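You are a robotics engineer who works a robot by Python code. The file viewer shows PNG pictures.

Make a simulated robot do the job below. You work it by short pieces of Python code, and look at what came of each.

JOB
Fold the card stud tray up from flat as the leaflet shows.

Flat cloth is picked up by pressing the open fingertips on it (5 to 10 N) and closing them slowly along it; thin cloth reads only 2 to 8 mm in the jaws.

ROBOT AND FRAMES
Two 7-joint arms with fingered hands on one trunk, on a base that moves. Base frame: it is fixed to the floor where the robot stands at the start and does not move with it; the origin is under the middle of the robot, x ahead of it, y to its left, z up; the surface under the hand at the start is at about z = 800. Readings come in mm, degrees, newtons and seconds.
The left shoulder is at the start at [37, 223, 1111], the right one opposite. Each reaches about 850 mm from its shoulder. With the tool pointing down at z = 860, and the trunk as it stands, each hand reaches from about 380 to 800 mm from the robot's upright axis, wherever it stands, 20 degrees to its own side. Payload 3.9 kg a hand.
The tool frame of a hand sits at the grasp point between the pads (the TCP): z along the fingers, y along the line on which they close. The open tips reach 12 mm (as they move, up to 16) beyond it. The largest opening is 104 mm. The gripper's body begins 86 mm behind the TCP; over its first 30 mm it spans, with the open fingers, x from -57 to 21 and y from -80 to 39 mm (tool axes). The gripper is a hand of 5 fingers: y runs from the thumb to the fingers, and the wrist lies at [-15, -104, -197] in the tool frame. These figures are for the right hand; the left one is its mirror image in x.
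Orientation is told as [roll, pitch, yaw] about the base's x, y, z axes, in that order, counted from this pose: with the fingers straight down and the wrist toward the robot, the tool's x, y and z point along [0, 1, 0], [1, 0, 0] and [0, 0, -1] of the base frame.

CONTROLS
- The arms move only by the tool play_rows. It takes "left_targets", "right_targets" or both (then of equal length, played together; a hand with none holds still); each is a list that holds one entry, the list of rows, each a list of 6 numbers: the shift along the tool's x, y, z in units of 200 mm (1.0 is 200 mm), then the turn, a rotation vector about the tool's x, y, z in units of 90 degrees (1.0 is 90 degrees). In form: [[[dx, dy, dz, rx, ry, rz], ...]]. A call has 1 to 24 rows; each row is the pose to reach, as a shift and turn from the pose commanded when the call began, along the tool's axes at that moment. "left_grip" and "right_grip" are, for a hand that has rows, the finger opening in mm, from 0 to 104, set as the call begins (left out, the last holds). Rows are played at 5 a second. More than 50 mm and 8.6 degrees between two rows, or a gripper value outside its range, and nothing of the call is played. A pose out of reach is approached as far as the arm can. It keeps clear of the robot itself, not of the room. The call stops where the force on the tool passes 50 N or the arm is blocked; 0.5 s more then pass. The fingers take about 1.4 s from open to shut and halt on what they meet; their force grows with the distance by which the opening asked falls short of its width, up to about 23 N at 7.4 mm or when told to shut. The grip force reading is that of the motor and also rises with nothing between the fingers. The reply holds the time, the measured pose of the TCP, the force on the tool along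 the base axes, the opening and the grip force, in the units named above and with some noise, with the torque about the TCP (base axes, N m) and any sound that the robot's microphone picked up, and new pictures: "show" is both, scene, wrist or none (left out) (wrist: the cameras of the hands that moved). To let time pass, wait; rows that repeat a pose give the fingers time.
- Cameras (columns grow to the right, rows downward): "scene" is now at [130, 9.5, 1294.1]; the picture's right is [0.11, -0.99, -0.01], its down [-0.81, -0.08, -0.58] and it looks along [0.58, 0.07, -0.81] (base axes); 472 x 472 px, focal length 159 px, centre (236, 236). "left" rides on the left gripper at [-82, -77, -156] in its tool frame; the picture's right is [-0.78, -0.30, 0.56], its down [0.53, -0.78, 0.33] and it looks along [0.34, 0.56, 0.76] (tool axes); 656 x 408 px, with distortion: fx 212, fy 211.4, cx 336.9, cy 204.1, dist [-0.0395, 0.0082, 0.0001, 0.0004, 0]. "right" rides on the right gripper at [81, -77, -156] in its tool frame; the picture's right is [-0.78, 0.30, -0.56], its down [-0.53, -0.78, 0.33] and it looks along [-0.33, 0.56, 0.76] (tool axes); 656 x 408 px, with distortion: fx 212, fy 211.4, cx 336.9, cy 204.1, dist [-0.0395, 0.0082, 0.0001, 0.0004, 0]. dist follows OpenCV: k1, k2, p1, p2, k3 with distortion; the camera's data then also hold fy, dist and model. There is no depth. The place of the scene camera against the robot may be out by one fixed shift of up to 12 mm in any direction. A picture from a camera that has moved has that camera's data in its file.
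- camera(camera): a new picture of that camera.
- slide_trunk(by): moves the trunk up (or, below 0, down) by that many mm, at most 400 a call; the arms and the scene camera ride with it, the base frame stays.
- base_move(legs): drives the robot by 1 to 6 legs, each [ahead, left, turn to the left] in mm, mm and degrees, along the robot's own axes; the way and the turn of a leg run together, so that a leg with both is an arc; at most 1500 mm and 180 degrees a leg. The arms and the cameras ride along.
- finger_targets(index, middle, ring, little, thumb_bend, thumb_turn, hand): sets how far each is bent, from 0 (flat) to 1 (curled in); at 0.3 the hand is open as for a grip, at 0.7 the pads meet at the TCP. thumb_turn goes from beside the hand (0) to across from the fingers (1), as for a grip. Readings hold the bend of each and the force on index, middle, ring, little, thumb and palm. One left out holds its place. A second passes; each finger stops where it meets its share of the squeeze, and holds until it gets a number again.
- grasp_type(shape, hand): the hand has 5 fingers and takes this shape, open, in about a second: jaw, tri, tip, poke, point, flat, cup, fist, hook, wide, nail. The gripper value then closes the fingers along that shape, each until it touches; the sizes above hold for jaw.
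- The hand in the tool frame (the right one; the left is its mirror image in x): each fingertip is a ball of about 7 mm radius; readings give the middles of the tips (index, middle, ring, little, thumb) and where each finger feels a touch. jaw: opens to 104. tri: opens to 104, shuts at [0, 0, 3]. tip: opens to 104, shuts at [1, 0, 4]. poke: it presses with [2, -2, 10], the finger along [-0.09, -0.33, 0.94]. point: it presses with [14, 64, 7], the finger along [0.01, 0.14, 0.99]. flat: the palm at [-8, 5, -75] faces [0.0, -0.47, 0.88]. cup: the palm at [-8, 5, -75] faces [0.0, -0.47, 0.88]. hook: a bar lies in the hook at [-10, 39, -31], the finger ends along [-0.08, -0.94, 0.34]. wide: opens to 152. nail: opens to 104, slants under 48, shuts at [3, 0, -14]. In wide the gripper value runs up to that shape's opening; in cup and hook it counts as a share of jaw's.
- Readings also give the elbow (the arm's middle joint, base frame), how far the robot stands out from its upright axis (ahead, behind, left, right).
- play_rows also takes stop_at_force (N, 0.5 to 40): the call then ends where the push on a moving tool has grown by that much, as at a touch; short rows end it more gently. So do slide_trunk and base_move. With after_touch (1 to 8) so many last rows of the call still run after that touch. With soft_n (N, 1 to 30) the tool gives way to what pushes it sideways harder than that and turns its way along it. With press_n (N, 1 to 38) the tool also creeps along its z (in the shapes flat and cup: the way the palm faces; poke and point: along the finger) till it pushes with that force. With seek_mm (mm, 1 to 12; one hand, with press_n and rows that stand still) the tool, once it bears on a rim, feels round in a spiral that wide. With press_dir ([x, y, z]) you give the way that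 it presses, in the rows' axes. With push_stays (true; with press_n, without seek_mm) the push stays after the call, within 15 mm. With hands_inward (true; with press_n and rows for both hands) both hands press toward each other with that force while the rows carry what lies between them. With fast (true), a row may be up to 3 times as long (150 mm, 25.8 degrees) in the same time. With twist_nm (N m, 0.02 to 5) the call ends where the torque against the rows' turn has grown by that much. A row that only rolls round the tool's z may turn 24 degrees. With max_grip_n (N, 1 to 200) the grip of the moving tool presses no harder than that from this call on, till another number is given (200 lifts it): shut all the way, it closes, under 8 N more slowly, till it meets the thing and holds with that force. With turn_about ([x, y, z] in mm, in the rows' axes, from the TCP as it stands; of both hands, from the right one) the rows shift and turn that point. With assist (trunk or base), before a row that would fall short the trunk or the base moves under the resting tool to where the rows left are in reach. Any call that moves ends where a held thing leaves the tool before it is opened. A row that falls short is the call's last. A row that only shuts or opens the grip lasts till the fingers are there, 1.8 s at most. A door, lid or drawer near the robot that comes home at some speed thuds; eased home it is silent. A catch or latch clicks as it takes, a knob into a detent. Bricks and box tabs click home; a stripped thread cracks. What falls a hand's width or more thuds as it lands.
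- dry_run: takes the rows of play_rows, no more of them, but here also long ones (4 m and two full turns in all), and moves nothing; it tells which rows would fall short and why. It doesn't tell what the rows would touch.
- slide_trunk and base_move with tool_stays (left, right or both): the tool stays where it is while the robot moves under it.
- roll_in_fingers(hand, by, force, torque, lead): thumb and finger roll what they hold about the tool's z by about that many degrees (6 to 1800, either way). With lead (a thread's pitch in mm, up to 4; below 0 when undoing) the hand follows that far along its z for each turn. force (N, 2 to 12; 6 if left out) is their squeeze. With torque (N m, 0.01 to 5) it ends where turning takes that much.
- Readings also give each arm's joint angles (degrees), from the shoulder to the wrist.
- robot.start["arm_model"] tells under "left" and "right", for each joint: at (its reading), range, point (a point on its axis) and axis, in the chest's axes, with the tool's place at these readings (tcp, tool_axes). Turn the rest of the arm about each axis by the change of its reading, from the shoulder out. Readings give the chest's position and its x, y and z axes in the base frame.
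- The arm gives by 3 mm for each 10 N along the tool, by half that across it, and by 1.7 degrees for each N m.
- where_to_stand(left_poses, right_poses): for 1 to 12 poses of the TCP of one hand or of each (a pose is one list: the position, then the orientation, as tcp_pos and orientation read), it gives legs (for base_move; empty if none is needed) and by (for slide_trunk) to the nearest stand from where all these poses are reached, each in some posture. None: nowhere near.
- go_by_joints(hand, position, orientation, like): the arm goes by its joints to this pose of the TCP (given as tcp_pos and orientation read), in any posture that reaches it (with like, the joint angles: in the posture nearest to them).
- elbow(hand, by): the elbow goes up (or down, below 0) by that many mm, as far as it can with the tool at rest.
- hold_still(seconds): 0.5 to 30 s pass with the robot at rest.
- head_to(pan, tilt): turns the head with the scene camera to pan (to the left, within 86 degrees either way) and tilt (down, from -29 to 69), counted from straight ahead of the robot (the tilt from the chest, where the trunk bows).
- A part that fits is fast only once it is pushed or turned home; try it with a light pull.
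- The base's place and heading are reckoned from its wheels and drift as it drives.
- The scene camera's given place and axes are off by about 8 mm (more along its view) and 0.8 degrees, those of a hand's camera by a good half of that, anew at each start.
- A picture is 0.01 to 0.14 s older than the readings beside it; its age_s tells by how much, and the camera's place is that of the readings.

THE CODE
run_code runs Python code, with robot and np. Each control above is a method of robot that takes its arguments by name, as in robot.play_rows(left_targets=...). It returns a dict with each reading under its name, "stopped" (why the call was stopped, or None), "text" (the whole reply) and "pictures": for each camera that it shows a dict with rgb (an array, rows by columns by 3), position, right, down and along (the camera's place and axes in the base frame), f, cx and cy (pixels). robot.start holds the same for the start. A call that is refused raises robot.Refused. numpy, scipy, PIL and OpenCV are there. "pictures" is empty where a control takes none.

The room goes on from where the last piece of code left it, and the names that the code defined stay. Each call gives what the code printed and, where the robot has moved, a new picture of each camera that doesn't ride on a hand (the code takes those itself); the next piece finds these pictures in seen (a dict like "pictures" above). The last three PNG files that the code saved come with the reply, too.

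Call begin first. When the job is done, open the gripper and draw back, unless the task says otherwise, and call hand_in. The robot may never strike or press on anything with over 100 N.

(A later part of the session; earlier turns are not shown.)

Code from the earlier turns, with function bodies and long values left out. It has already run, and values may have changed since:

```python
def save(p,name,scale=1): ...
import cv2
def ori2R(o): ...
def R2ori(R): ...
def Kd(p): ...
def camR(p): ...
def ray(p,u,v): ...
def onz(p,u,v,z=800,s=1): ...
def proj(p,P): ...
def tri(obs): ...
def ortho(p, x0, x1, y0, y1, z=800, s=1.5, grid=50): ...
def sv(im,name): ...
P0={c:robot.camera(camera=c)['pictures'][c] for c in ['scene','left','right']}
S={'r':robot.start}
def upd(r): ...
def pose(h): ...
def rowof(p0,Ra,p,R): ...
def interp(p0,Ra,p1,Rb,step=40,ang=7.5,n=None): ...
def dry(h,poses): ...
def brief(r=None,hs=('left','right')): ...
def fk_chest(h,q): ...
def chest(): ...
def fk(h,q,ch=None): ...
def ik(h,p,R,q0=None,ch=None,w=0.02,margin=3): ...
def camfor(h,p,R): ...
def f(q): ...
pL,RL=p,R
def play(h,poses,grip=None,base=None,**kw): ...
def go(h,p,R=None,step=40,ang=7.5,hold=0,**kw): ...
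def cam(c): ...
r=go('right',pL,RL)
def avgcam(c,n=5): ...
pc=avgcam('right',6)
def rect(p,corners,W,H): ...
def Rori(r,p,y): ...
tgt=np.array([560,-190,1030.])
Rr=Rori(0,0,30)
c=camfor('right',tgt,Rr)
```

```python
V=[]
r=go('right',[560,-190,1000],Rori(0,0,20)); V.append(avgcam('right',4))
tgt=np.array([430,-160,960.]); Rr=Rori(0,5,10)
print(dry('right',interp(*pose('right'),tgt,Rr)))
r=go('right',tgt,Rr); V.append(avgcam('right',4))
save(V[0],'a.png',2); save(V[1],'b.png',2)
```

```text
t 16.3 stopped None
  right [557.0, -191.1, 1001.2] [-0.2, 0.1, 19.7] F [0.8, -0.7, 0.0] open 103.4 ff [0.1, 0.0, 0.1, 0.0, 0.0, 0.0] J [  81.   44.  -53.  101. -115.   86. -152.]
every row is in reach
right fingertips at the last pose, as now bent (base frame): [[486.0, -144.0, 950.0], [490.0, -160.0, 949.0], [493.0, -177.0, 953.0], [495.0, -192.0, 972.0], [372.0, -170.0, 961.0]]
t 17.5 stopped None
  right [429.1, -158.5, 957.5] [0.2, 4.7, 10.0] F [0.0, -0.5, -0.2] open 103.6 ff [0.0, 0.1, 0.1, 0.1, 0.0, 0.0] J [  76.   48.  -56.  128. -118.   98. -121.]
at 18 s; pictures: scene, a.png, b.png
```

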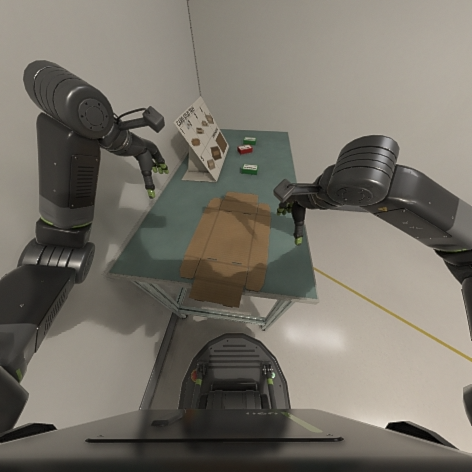

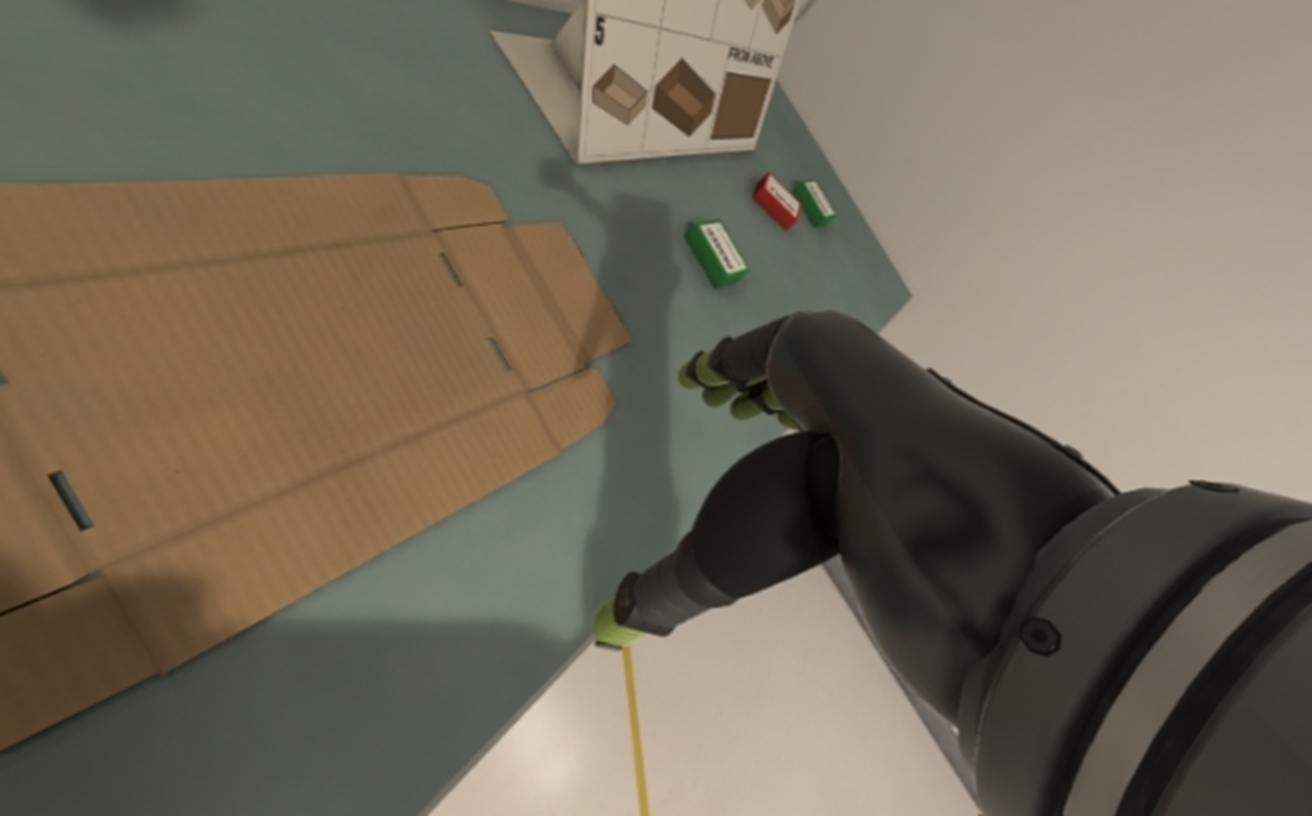

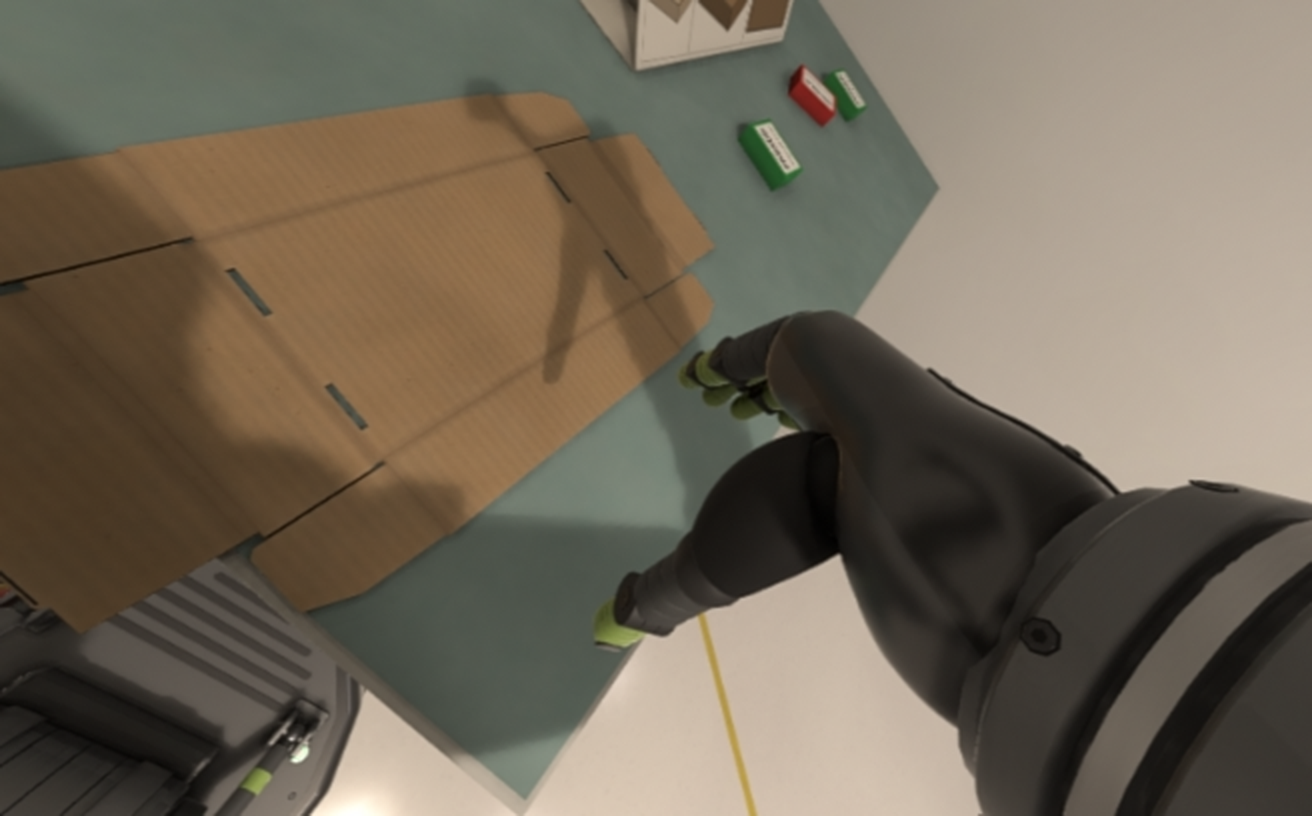

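```python
r=go('right',[480,-190,850],Rori(0,0,0))
V.append(avgcam('right',4))
r=go('right',[480,-190,795],Rori(0,0,0),step=3,stop_at_force=2)
r=upd(robot.hold_still(seconds=0.6)); print(r['text'])
def tips(h):
    p,R=pose(h); return p+np.array(S['r'][h+'_fingertips'])@R.T
print(tips('right'))
V.append(avgcam('right',4)); save(V[-1],'a.png',2)
```

```text
t 18.8 stopped None
  right [480.9, -191.1, 851.1] [0.0, 0.4, 0.3] F [0.1, 0.5, -0.3] open 103.6 ff [0.0, 0.1, 0.0, 0.0, 0.1, 0.1] J [  63.   51.  -63.  121. -140.   84. -118.]
t 22.4 stopped stopped in row 15 (right hand): the force on the tool changed by as much as was asked; the commanded pose now lies on the row's line, as far along as the tool got
  right [480.9, -190.6, 810.9] [-0.2, -0.4, -0.2] F [-0.7, -0.4, 1.0] open 103.5 ff [0.0, 1.1, 0.1, 0.1, 0.1, 0.0] J [  59.   51.  -66.  120. -146.   79. -115.]
clock: 23.0
left_tcp_pos: [539.2, 205.2, 1026.3]
left_orientation: [0.1, 0.2, 0.0]
left_contact_force: [0.2, -0.5, -0.2]
left_mean force: [0.01, -0.08, -0.27]
left_ft_torque: [-0.03, 0.02, -0.02]
left_opening: 103.4
left_grasp_force: 0.1
left_shape: jaw
left_bend: [0.3, 0.3, 0.3, 0.3, 0.3, 0.97]
left_finger forces: [0.1, 0.1, 0.0, 0.0, 0.0, 0.0]
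left_fingertips: [[-5.2, 58.0, 2.4], [10.9, 58.2, 4.0], [28.2, 60.3, 0.2], [43.1, 57.6, -19.5], [-0.2, -59.2, 2.6]]
left_joint angles: [67.3, 26.4, -25.0, 105.9, 36.9, -115.2, 32.5]
left_elbow: [307.0, 362.3, 986.8]
right_tcp_pos: [480.7, -190.6, 811.0]
right_orientation: [-0.1, -0.3, -0.3]
right_contact_force: [-1.1, 0.1, 1.6]
right_mean force: [-0.39, -0.15, 0.9]
right_ft_torque: [-0.01, -0.1, 0.02]
right_opening: 103.6
right_grasp_force: 0.0
right_shape: jaw
right_bend: [0.3, 0.3, 0.3, 0.3, 0.3, 0.97]
right_finger forces: [0.1, 0.9, 0.0, 0.1, 0.1, 0.0]
right_fingertips: [[5.5, 58.0, 2.4], [-11.1, 59.0, 4.3], [-27.6, 58.9, -0.3], [-43.2, 57.0, -19.8], [-0.7, -59.2, 2.1]]
right_touch: [-, [-7.8, 62.0, 12.7], -, -, -]
right_joint angles: [58.7, 50.6, -66.0, 119.6, -145.8, 79.1, -115.4]
right_elbow: [218.1, -465.8, 986.8]
trunk travel left (down, up): [-230.0, 161.0]
robot x, y, heading: [-0.8, 0.1, -0.3]
stands out: [615.0, 402.0, 436.0, 537.0]
chest position: [-0.9, 0.4, 1113.7]
chest axes: [[0.9954, 0.0, -0.0958], [0.0, 1.0, 0.0003], [0.0958, -0.0003, 0.9954]]
head pan, tilt: [-0.1, 47.9]
[[ 538.7 -185.4  808.9]
 [ 539.7 -202.   807. ]
 [ 539.5 -218.5  811.7]
 [ 537.4 -234.1  831.2]
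 [ 421.5 -191.   808.6]]
at 23 s; pictures: scene, a.png
```

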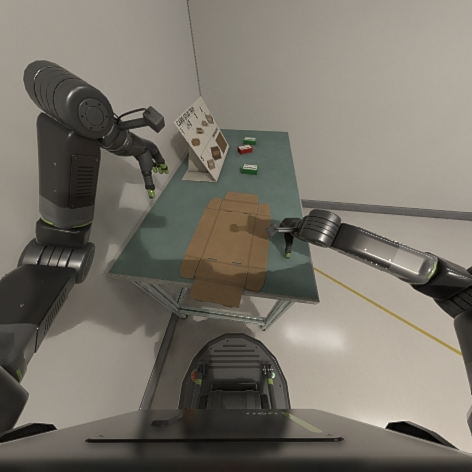

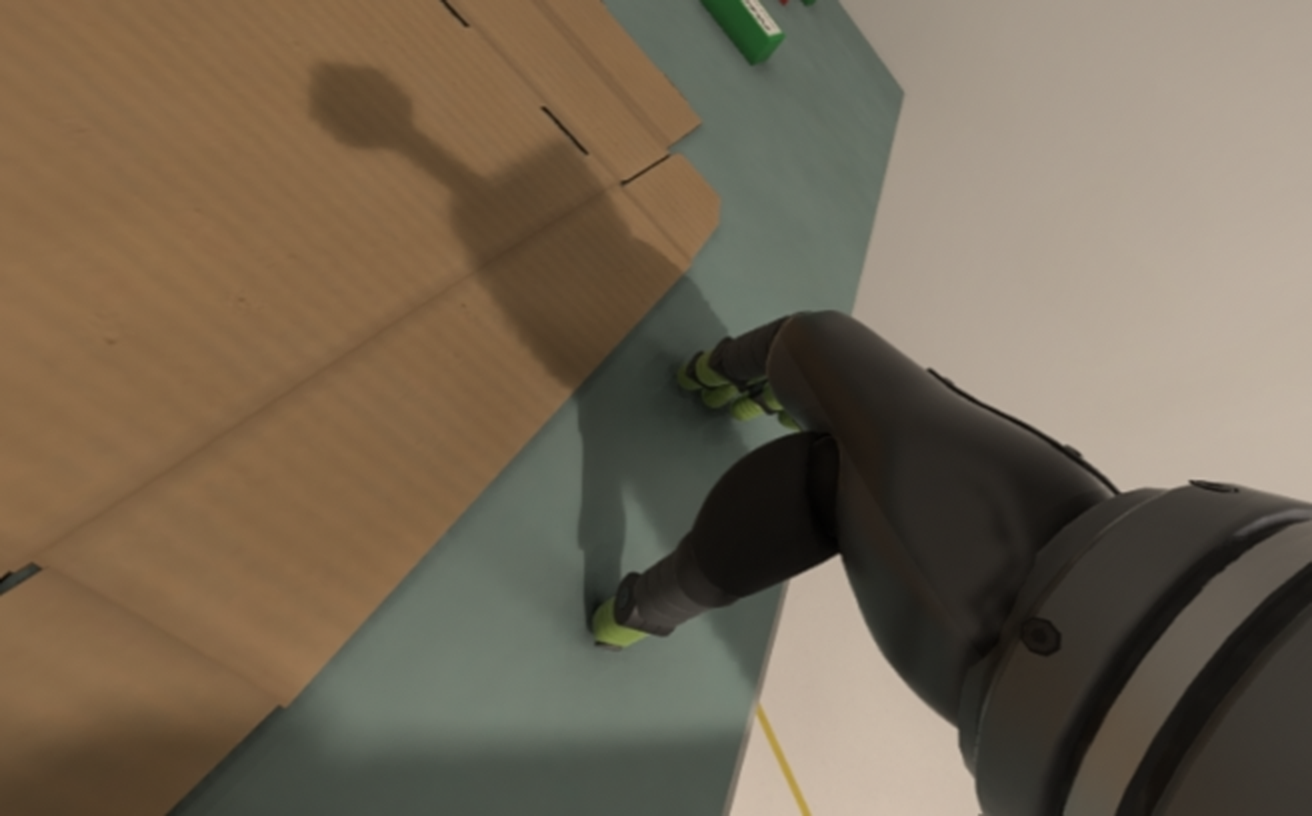

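```python
r=go('right',[480,-190,900],Rori(0,0,0))
sv(np.hstack([ortho(V[0],230,830,-220,220,z=802,s=2),ortho(V[1],230,830,-220,220,z=802,s=2)]),'a.png')
sv(np.hstack([ortho(V[2],230,830,-220,220,z=802,s=2),ortho(P0['left'],230,830,-220,220,z=802,s=2)]),'b.png')
```

```text
t 24.1 stopped None
  right [479.2, -189.9, 898.5] [-0.1, -0.1, 0.3] F [0.3, 1.0, 0.1] open 103.5 ff [0.0, 0.0, 0.0, 0.1, 0.0, 0.1] J [  69.   51.  -61.  123. -134.   89. -118.]
at 24 s; pictures: scene, a.png, b.png
```

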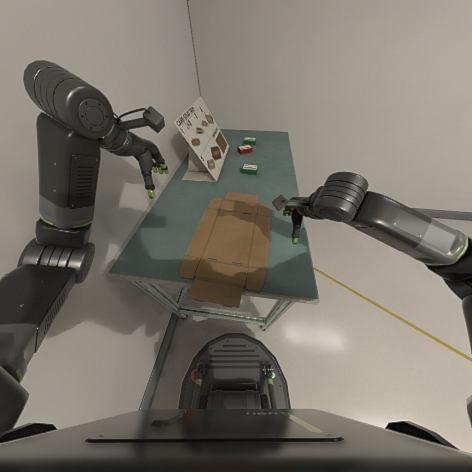

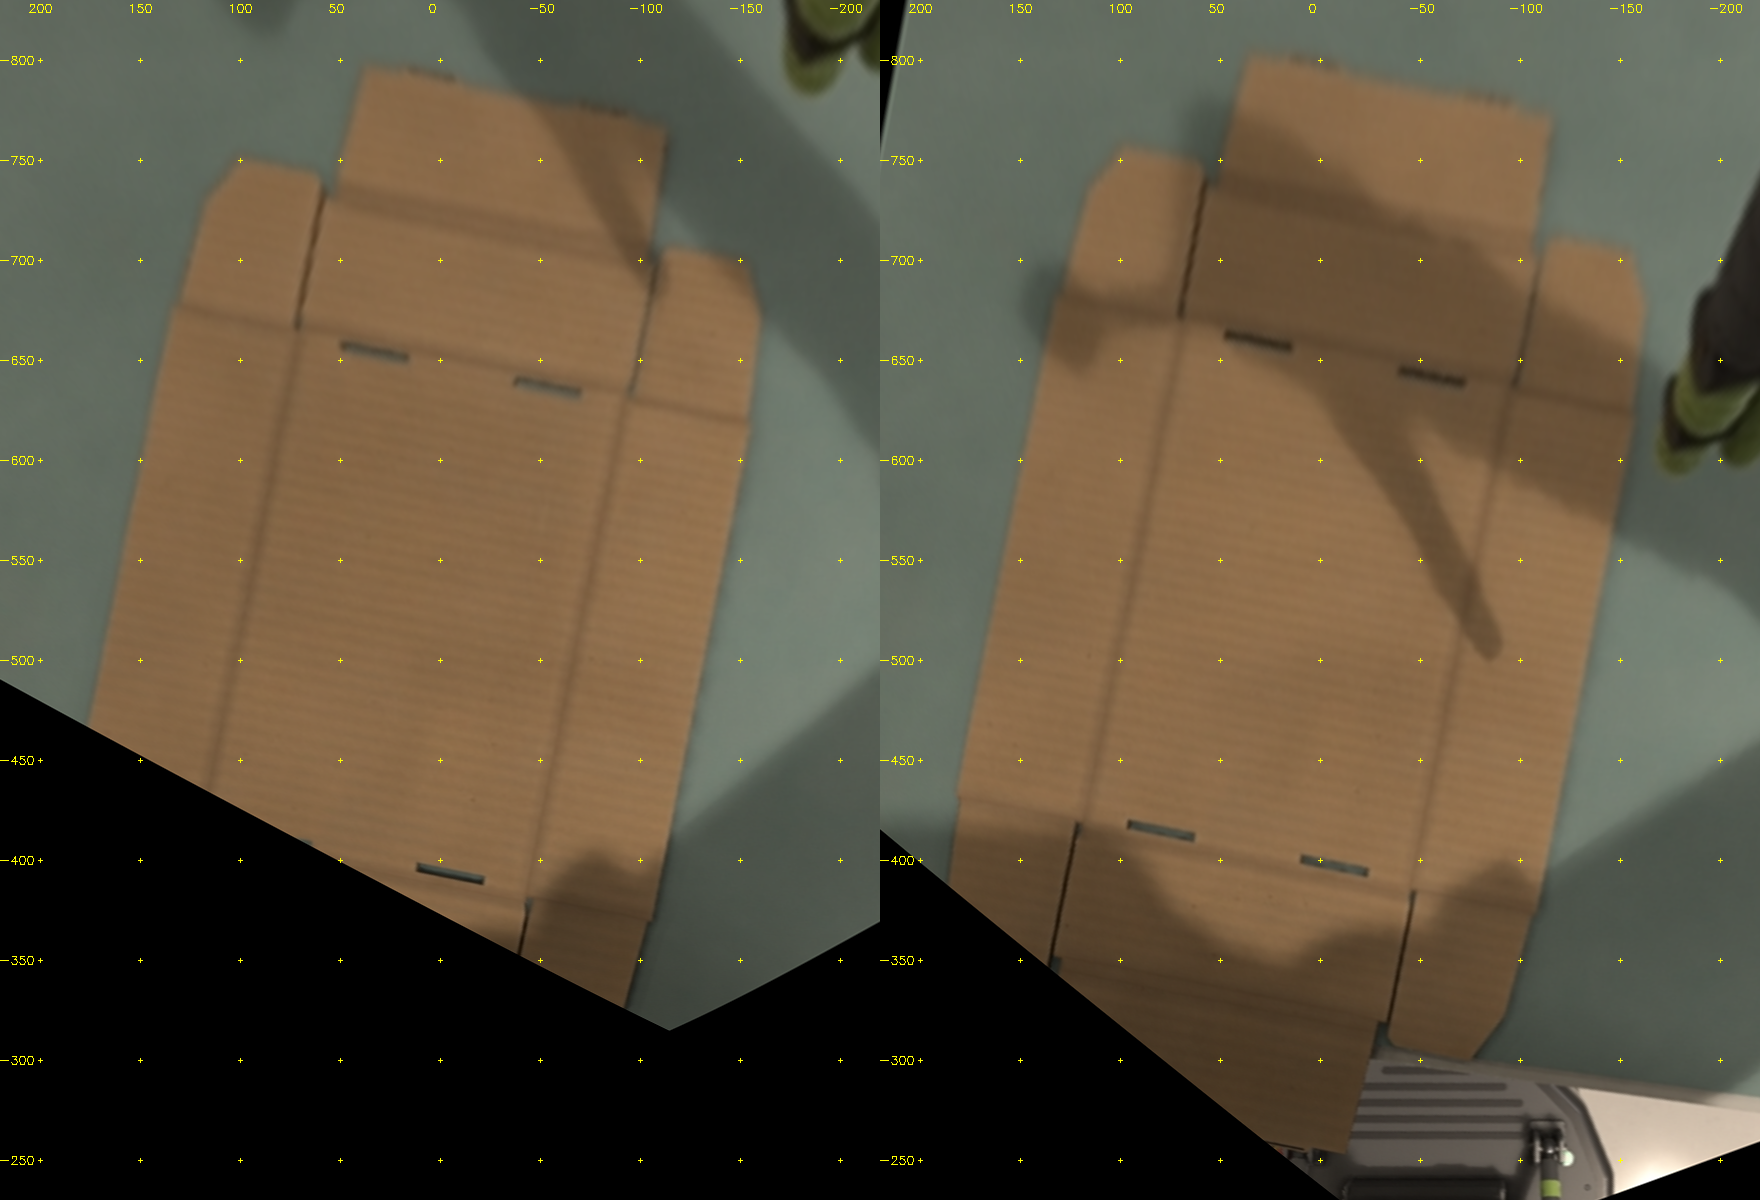

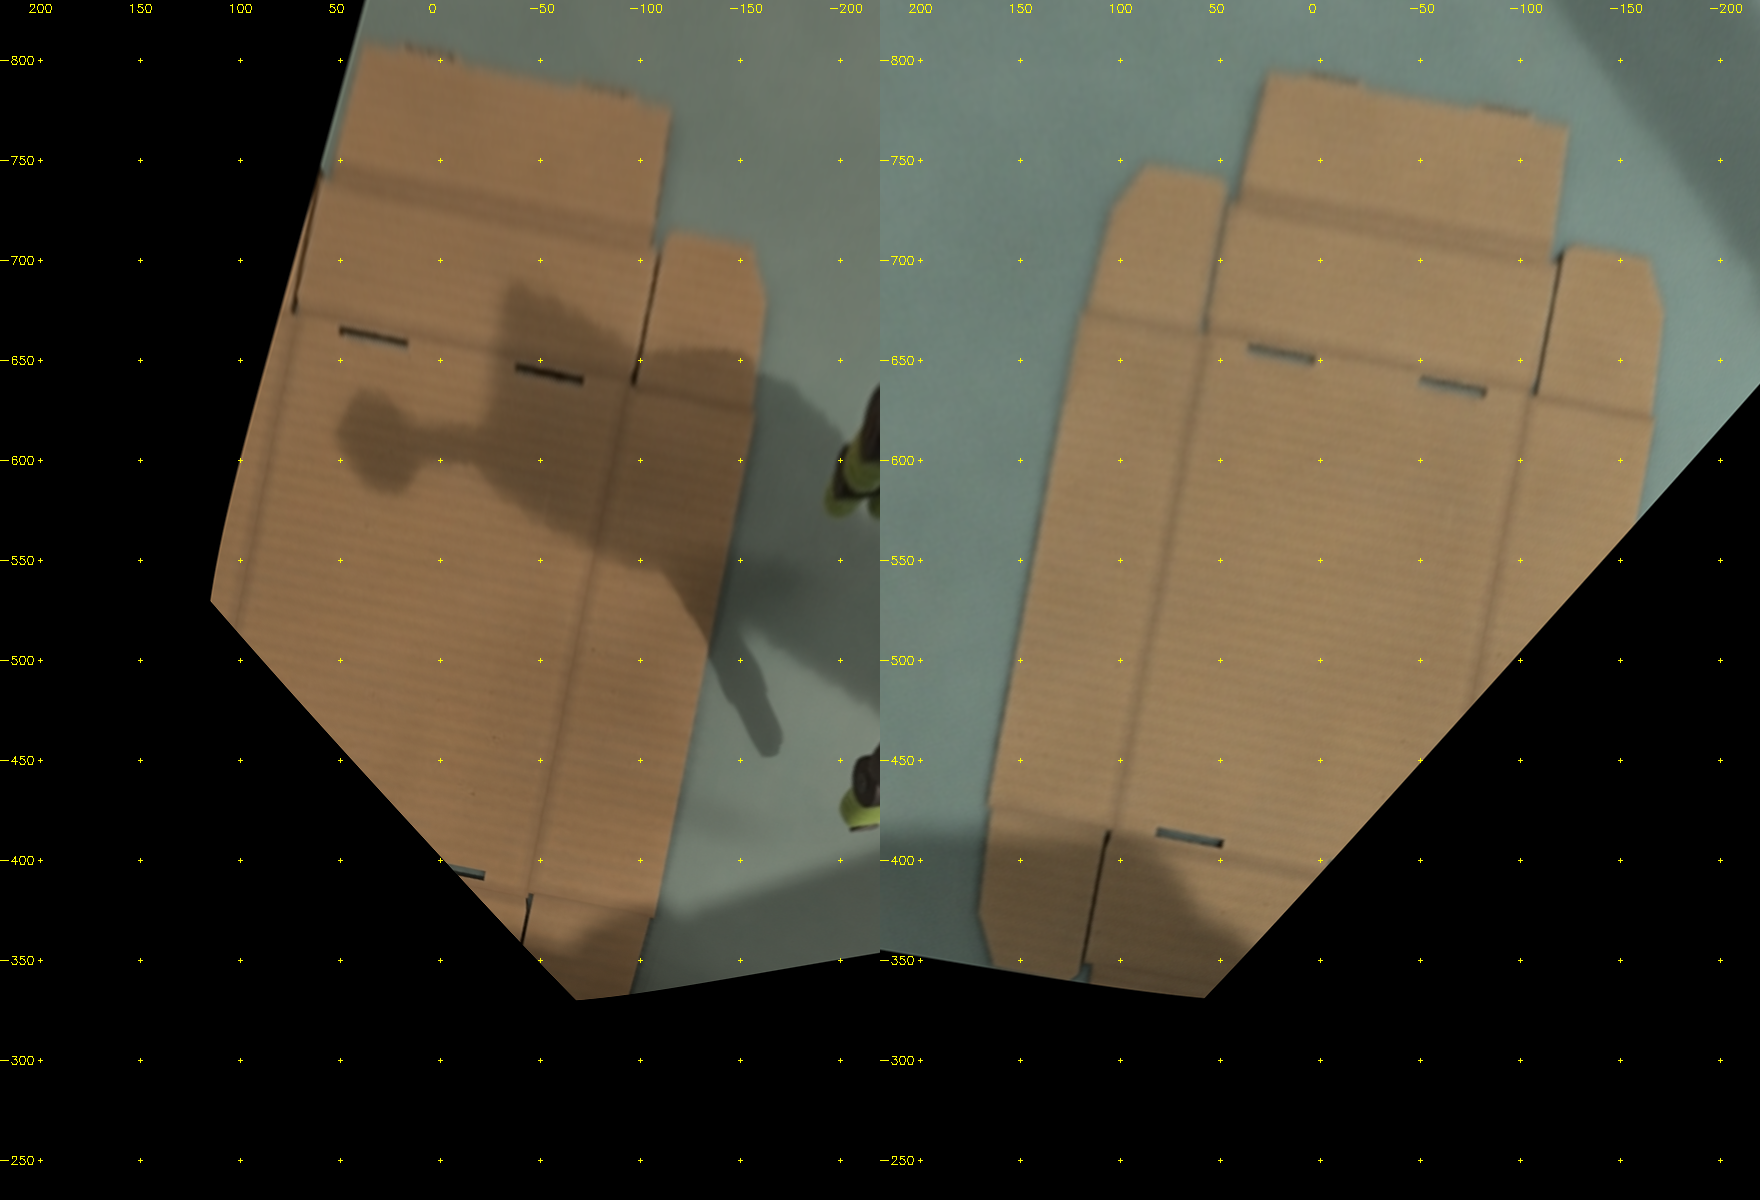

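```python
r=go('right',[480,-190,1020],Rori(0,0,0))
r=upd(robot.elbow(hand='right',by=-120)); brief(r); print(r['right_elbow'],r['stands out'])
ims=[];PS=[]
for pan,tilt in [(-86,40),(-45,45)]:
    r=upd(robot.head_to(pan=pan,tilt=tilt)); p=r['pictures']['scene']; PS.append(p)
sv(np.hstack([cv2.resize(np.asarray(p['rgb']).astype(np.uint8),None,fx=2,fy=2,interpolation=cv2.INTER_CUBIC) for p in PS]),'a.png')
sv(np.hstack([ortho(p,-1200,2200,-2600,600,z=0,s=0.28,grid=400) for p in PS]),'b.png')
```

```text
t 25.5 stopped None
  right [480.3, -190.3, 1021.5] [-0.1, 0.6, 0.3] F [-0.5, 0.6, 1.3] open 103.5 ff [0.0, 0.1, 0.1, 0.1, 0.0, 0.1] J [  84.   47.  -54.  119. -118.  102. -122.]
t 26.5 stopped None
  left [539.5, 205.6, 1026.1] [0.1, 0.2, 0.0] F [0.0, 0.6, -0.5] open 103.4 ff [0.1, 0.0, 0.0, 0.0, 0.0, 0.1] J [  67.   26.  -25.  106.   37. -115.   32.]
  right [478.8, -190.8, 1022.1] [0.1, 0.4, 0.3] F [0.6, -0.3, 0.5] open 103.5 ff [0.0, 0.0, 0.0, 0.1, 0.1, 0.0] J [  70.   37.  -35.  119. -129.  114. -130.]
[290.7, -408.8, 1013.2] [615.0, 402.0, 436.0, 486.0]
at 30 s; pictures: scene, a.png, b.png
```

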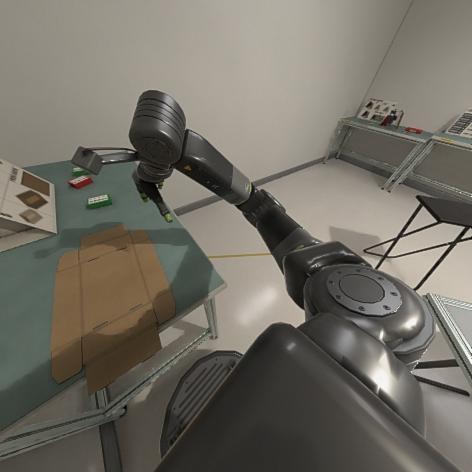

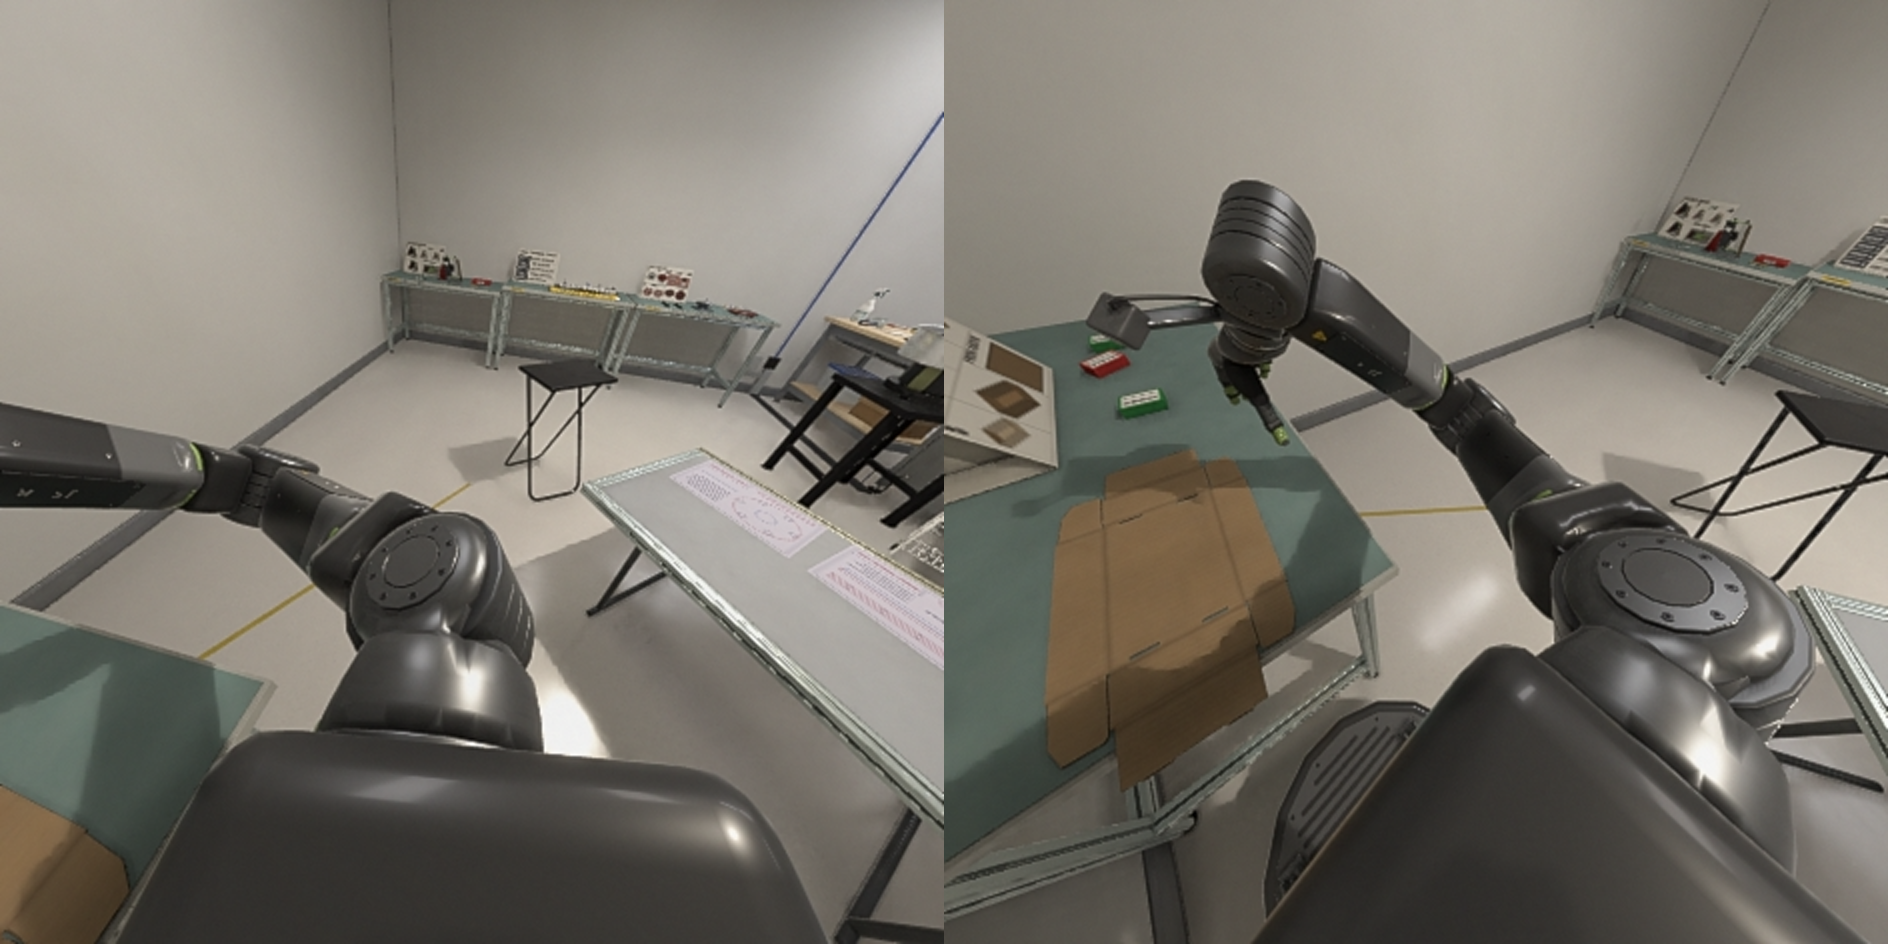

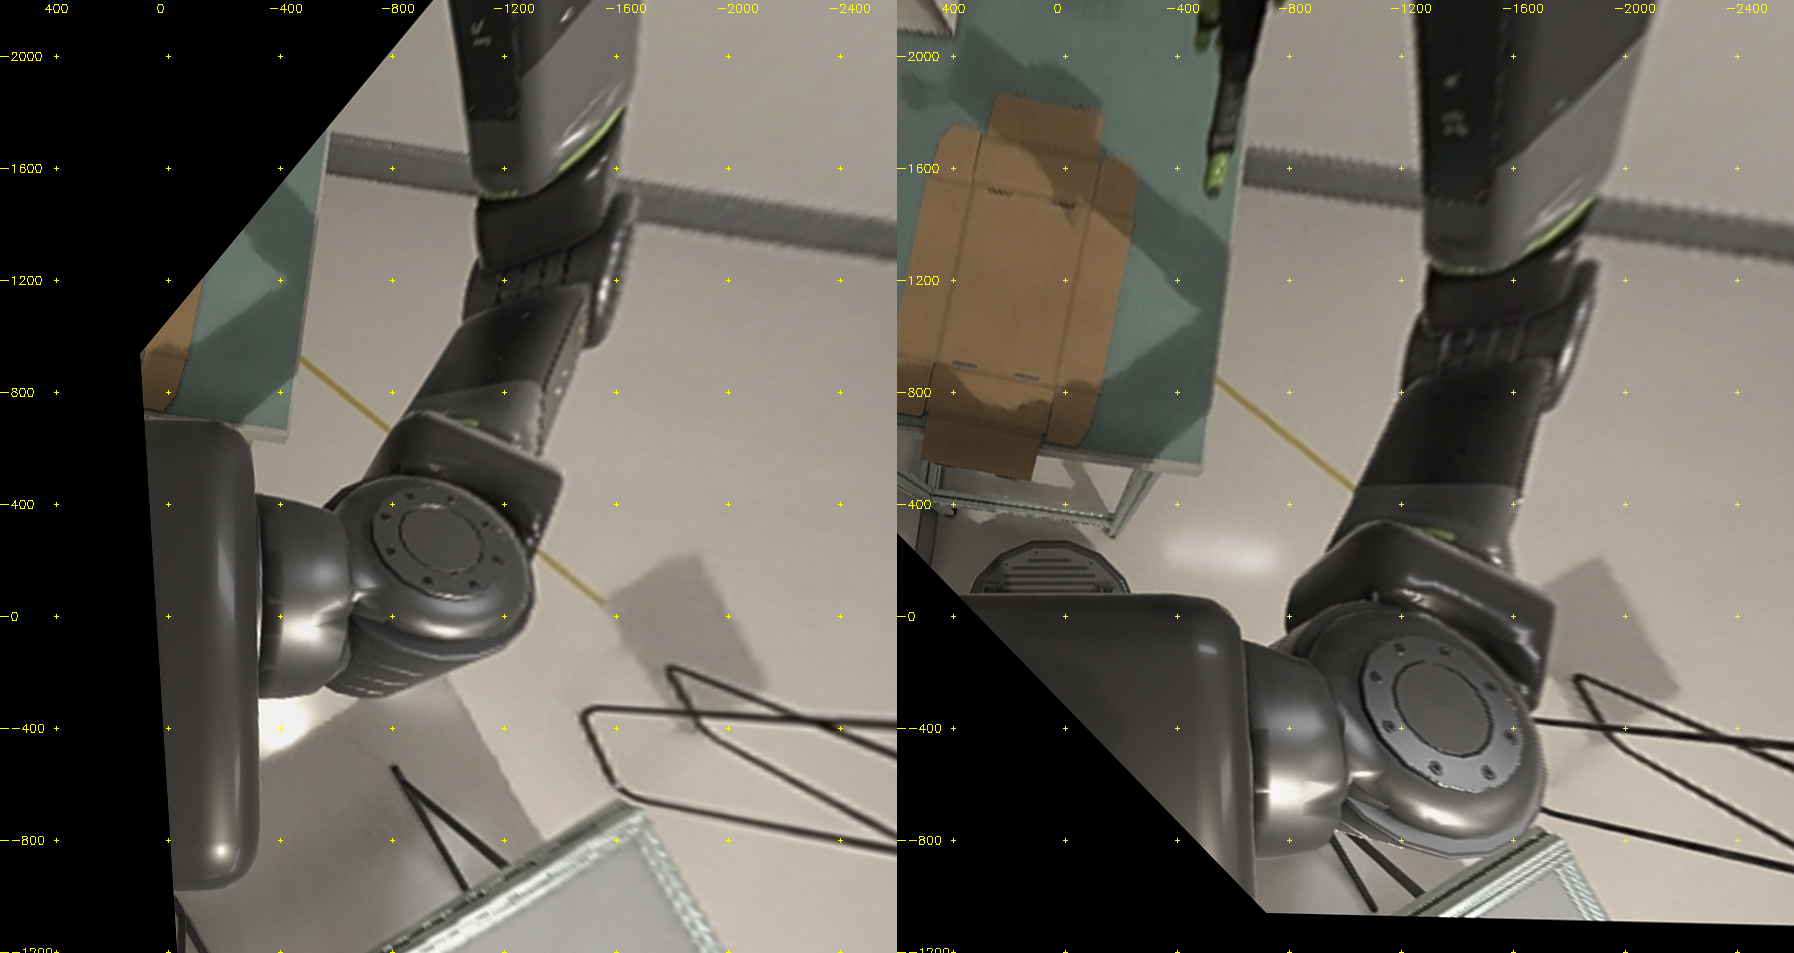

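```python
r=upd(robot.head_to(pan=80,tilt=50)); pl=r['pictures']['scene']
r=upd(robot.head_to(pan=0,tilt=55)); pf=r['pictures']['scene']
sv(np.hstack([ortho(p,-900,1700,-600,900,z=0,s=0.4,grid=200) for p in [pl,pf]]+[ortho(PS[0],-900,1700,-1400,100,z=760,s=0.4,grid=200)]),'b.png')
save(pl,'a.png',2)
```

```text
at 34 s; pictures: scene, b.png, a.png
```

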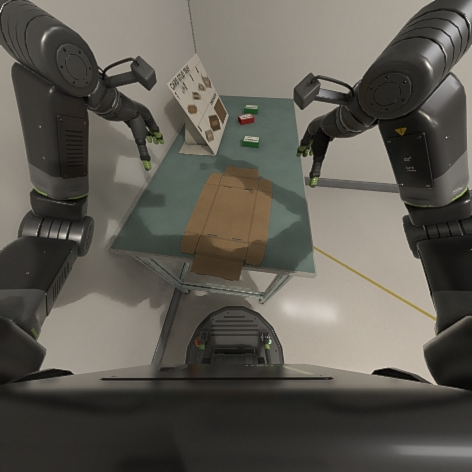

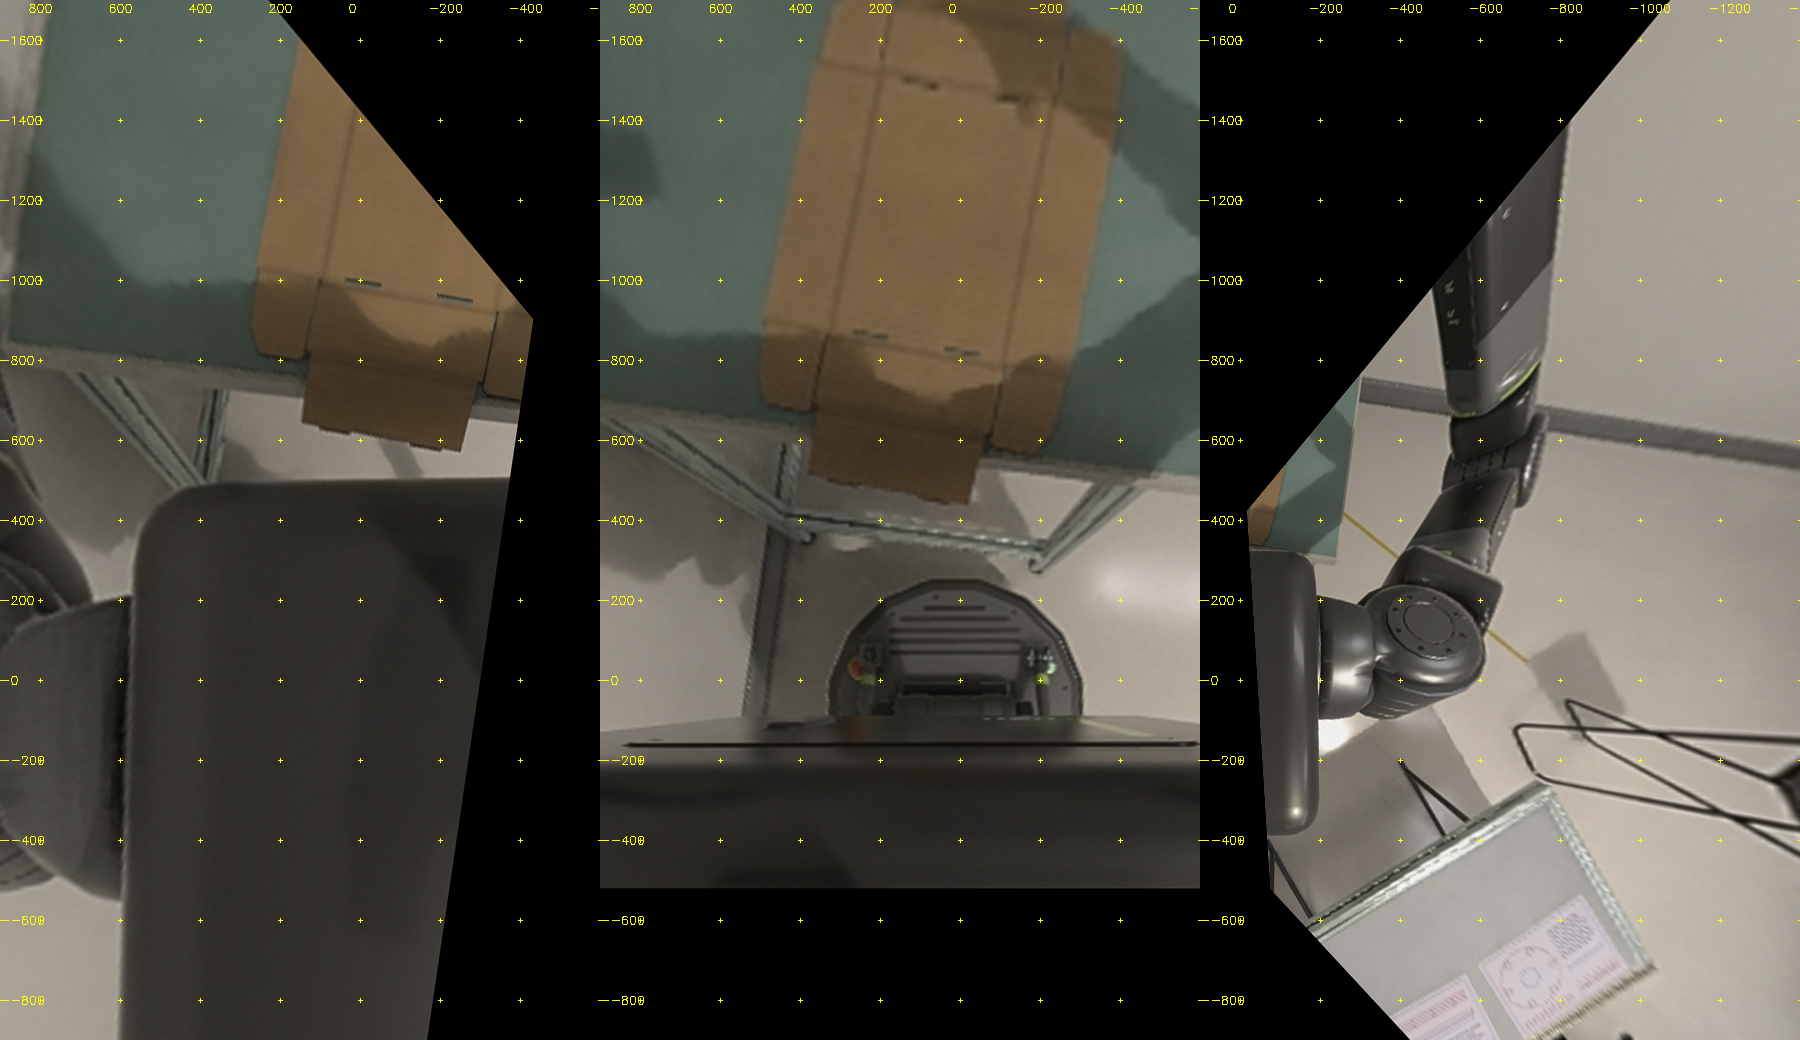

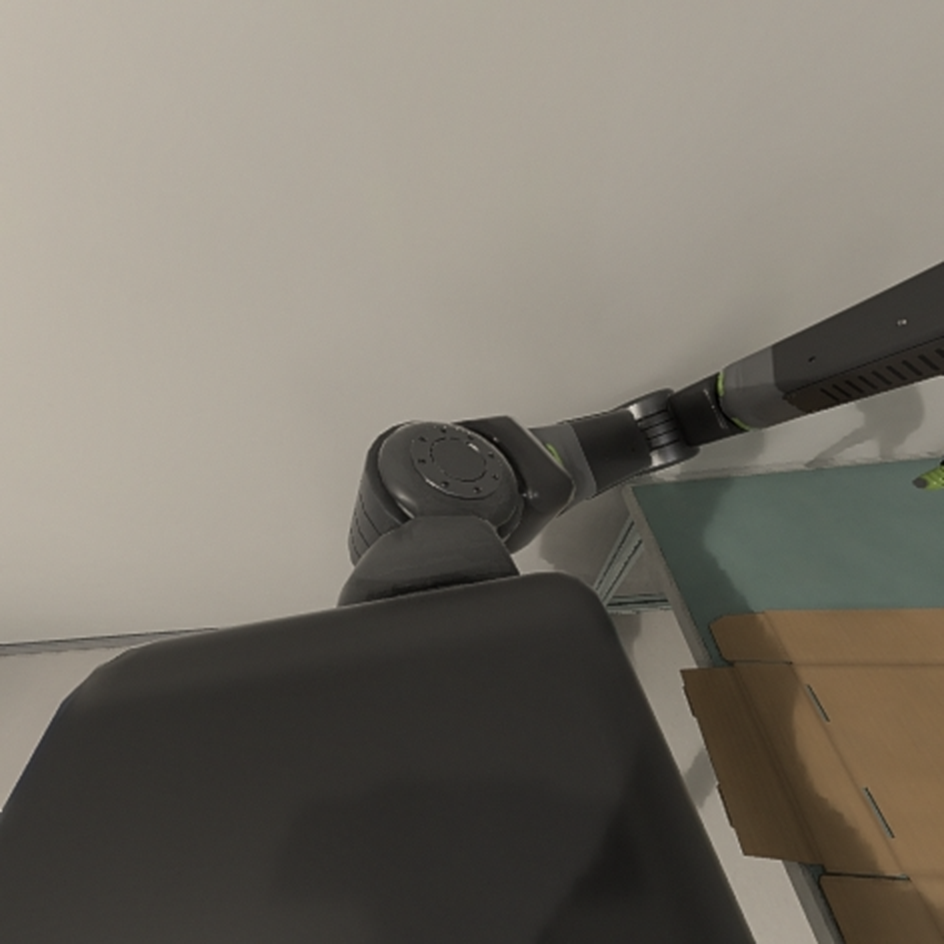

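```python
r=upd(robot.base_move(legs=[[0,-150,0]])); print(r['text'])
```

```text
clock: 36.2
left_tcp_pos: [539.8, 55.3, 1026.0]
left_orientation: [0.1, 0.2, 0.0]
left_contact_force: [0.3, -0.9, -0.3]
left_ft_torque: [0.05, 0.03, -0.04]
left_opening: 103.4
left_grasp_force: 0.3
left_shape: jaw
left_bend: [0.3, 0.3, 0.3, 0.3, 0.3, 0.97]
left_finger forces: [0.1, 0.0, 0.1, 0.1, 0.0, 0.1]
left_fingertips: [[-5.2, 58.0, 2.4], [10.9, 58.2, 4.0], [28.2, 60.3, 0.2], [43.1, 57.6, -19.5], [-0.2, -59.2, 2.6]]
left_joint angles: [67.2, 26.4, -25.1, 106.0, 36.9, -115.2, 32.6]
left_elbow: [309.1, 209.3, 987.2]
right_tcp_pos: [480.9, -339.6, 1021.2]
right_orientation: [0.0, 0.4, 0.4]
right_contact_force: [-0.8, 0.3, 0.2]
right_ft_torque: [-0.02, 0.04, -0.01]
right_opening: 103.5
right_grasp_force: 0.0
right_shape: jaw
right_bend: [0.3, 0.3, 0.3, 0.3, 0.3, 0.97]
right_finger forces: [0.0, 0.0, 0.0, 0.0, 0.0, 0.0]
right_fingertips: [[5.5, 58.0, 2.4], [-11.1, 59.0, 4.3], [-27.6, 58.9, -0.3], [-43.2, 57.0, -19.8], [-0.7, -59.2, 2.1]]
right_joint angles: [70.6, 36.7, -35.3, 118.9, -129.1, 114.5, -130.5]
right_elbow: [286.4, -558.0, 1014.7]
trunk travel left (down, up): [-230.0, 161.0]
robot x, y, heading: [1.7, -149.9, -0.1]
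stands out: [615.0, 402.0, 435.0, 487.0]
chest position: [-0.3, -150.2, 1114.5]
chest axes: [[0.9954, 0.0002, -0.0957], [-0.0001, 1.0, 0.0009], [0.0957, -0.0009, 0.9954]]
head pan, tilt: [0.0, 55.0]
at 36 s; pictures: scene
```

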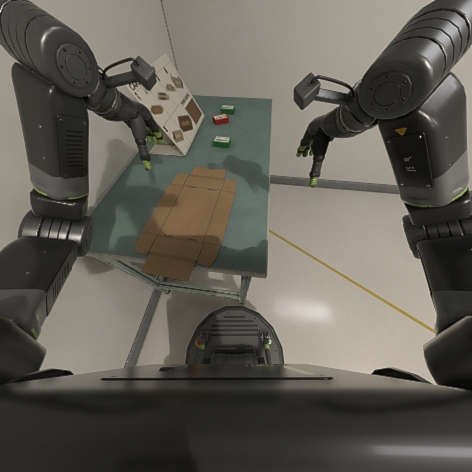

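```python
def view(h,n=3):
    robot.hold_still(seconds=0.5)
    p=avgcam(h,n); p['h']=h; return p
CV=[]
def safe_go(h,p,R,**kw):
    t=dry(h,interp(*pose(h),np.array(p,float),R))
    if 'every row is in reach' not in t: print('SKIP',t[:300]); return None
    return go(h,p,R,**kw)
for p,o in [([520,130,960],(0,0,0)),([450,130,900],(0,0,-15)),([600,110,920],(0,5,-45)),([470,90,950],(0,-20,-20)),([540,60,950],(20,0,-20))]:
    if safe_go('left',p,ori2R(o)): CV.append(view('left'))
safe_go('left',[520,150,1000],ori2R((0,0,0)))
for p,o in [([520,-130,960],(0,0,0)),([450,-110,900],(0,0,15)),([600,-100,920],(0,5,45)),([470,-70,950],(0,-20,20)),([540,-60,950],(-20,0,20))]:
    if safe_go('right',p,ori2R(o)): CV.append(view('right'))
ims=[ortho(p,230,830,-200,220,z=802,s=0.9) for p in CV]
while len(ims)<10: ims.append(ims[0]*0)
sv(np.vstack([np.hstack(ims[:5]),np.hstack(ims[5:])]),'a.png')
```

```text
t 37.9 stopped None
  left [517.9, 132.2, 960.1] [0.0, 0.2, 0.0] F [-0.8, -0.4, 0.0] open 103.8 ff [0.0, 0.0, 0.0, 0.1, 0.0, 0.0] J [ 56.  46. -26. 112.  48. -99.  34.]
t 39.6 stopped None
  left [449.6, 127.9, 899.8] [0.4, -0.4, -15.2] F [-0.8, -0.1, 0.0] open 103.8 ff [0.2, 0.0, 0.0, 0.0, 0.0, 0.0] J [ 35.  57. -19. 125.  56. -84.  26.]
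t 41.8 stopped None
  left [600.5, 111.4, 917.9] [-0.5, 4.8, -44.9] F [-0.8, -0.6, -0.2] open 103.8 ff [0.0, 0.0, 0.0, 0.0, 0.0, 0.0] J [ 66.  36. -33.  76.  68. -88. -22.]
t 44.0 stopped None
  left [471.8, 90.4, 952.6] [0.2, -20.3, -20.1] F [-0.9, 0.5, -0.2] open 103.8 ff [0.1, 0.1, 0.0, 0.1, 0.0, 0.0] J [ 29.  55. -11. 132.  50. -70.  25.]
t 45.9 stopped None
  left [540.5, 58.8, 949.4] [20.1, 0.7, -19.9] F [-0.2, -1.3, -0.6] open 103.8 ff [0.1, 0.0, 0.0, 0.0, 0.0, 0.0] J [  63.   35.  -42.  112.   36. -101.   18.]
t 47.6 stopped None
  left [518.5, 152.6, 998.9] [-0.5, -0.4, -0.2] F [-0.1, 0.2, -0.5] open 103.8 ff [0.0, 0.0, 0.0, 0.0, 0.0, 0.0] J [  60.   47.  -24.  110.   52. -102.   32.]
t 50.1 stopped None
  right [522.1, -130.0, 960.5] [0.0, 0.0, -0.4] F [-1.0, -0.4, 0.1] open 103.5 ff [0.1, 0.1, 0.1, 0.0, 0.1, 0.1] J [  87.   14.  -72.   99. -133.  100. -106.]
t 51.6 stopped None
  right [450.5, -111.8, 897.9] [0.1, -0.2, 15.4] F [-0.2, -0.2, 0.2] open 103.5 ff [0.0, 0.0, 0.1, 0.0, 0.0, 0.0] J [  80.   18.  -77.  113. -137.   93. -108.]
t 53.6 stopped None
  right [598.8, -100.7, 919.3] [0.2, 5.3, 45.2] F [0.1, 0.2, 0.1] open 103.5 ff [0.1, 0.0, 0.0, 0.1, 0.1, 0.1] J [  87.    9.  -71.   68. -110.   71. -170.]
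t 55.6 stopped None
  right [470.1, -68.1, 950.4] [-0.2, -20.2, 19.8] F [-0.2, -0.3, -0.3] open 103.5 ff [0.1, 0.1, 0.0, 0.1, 0.1, 0.0] J [  80.   14.  -78.  117. -156.   90. -107.]
t 57.6 stopped None
  right [541.2, -60.8, 949.1] [-19.9, -0.1, 20.2] F [0.1, 0.7, -0.7] open 103.5 ff [0.1, 0.0, 0.0, 0.1, 0.0, 0.0] J [  93.   -1.  -82.   82. -135.   94. -128.]
at 58 s; pictures: scene, a.png
```

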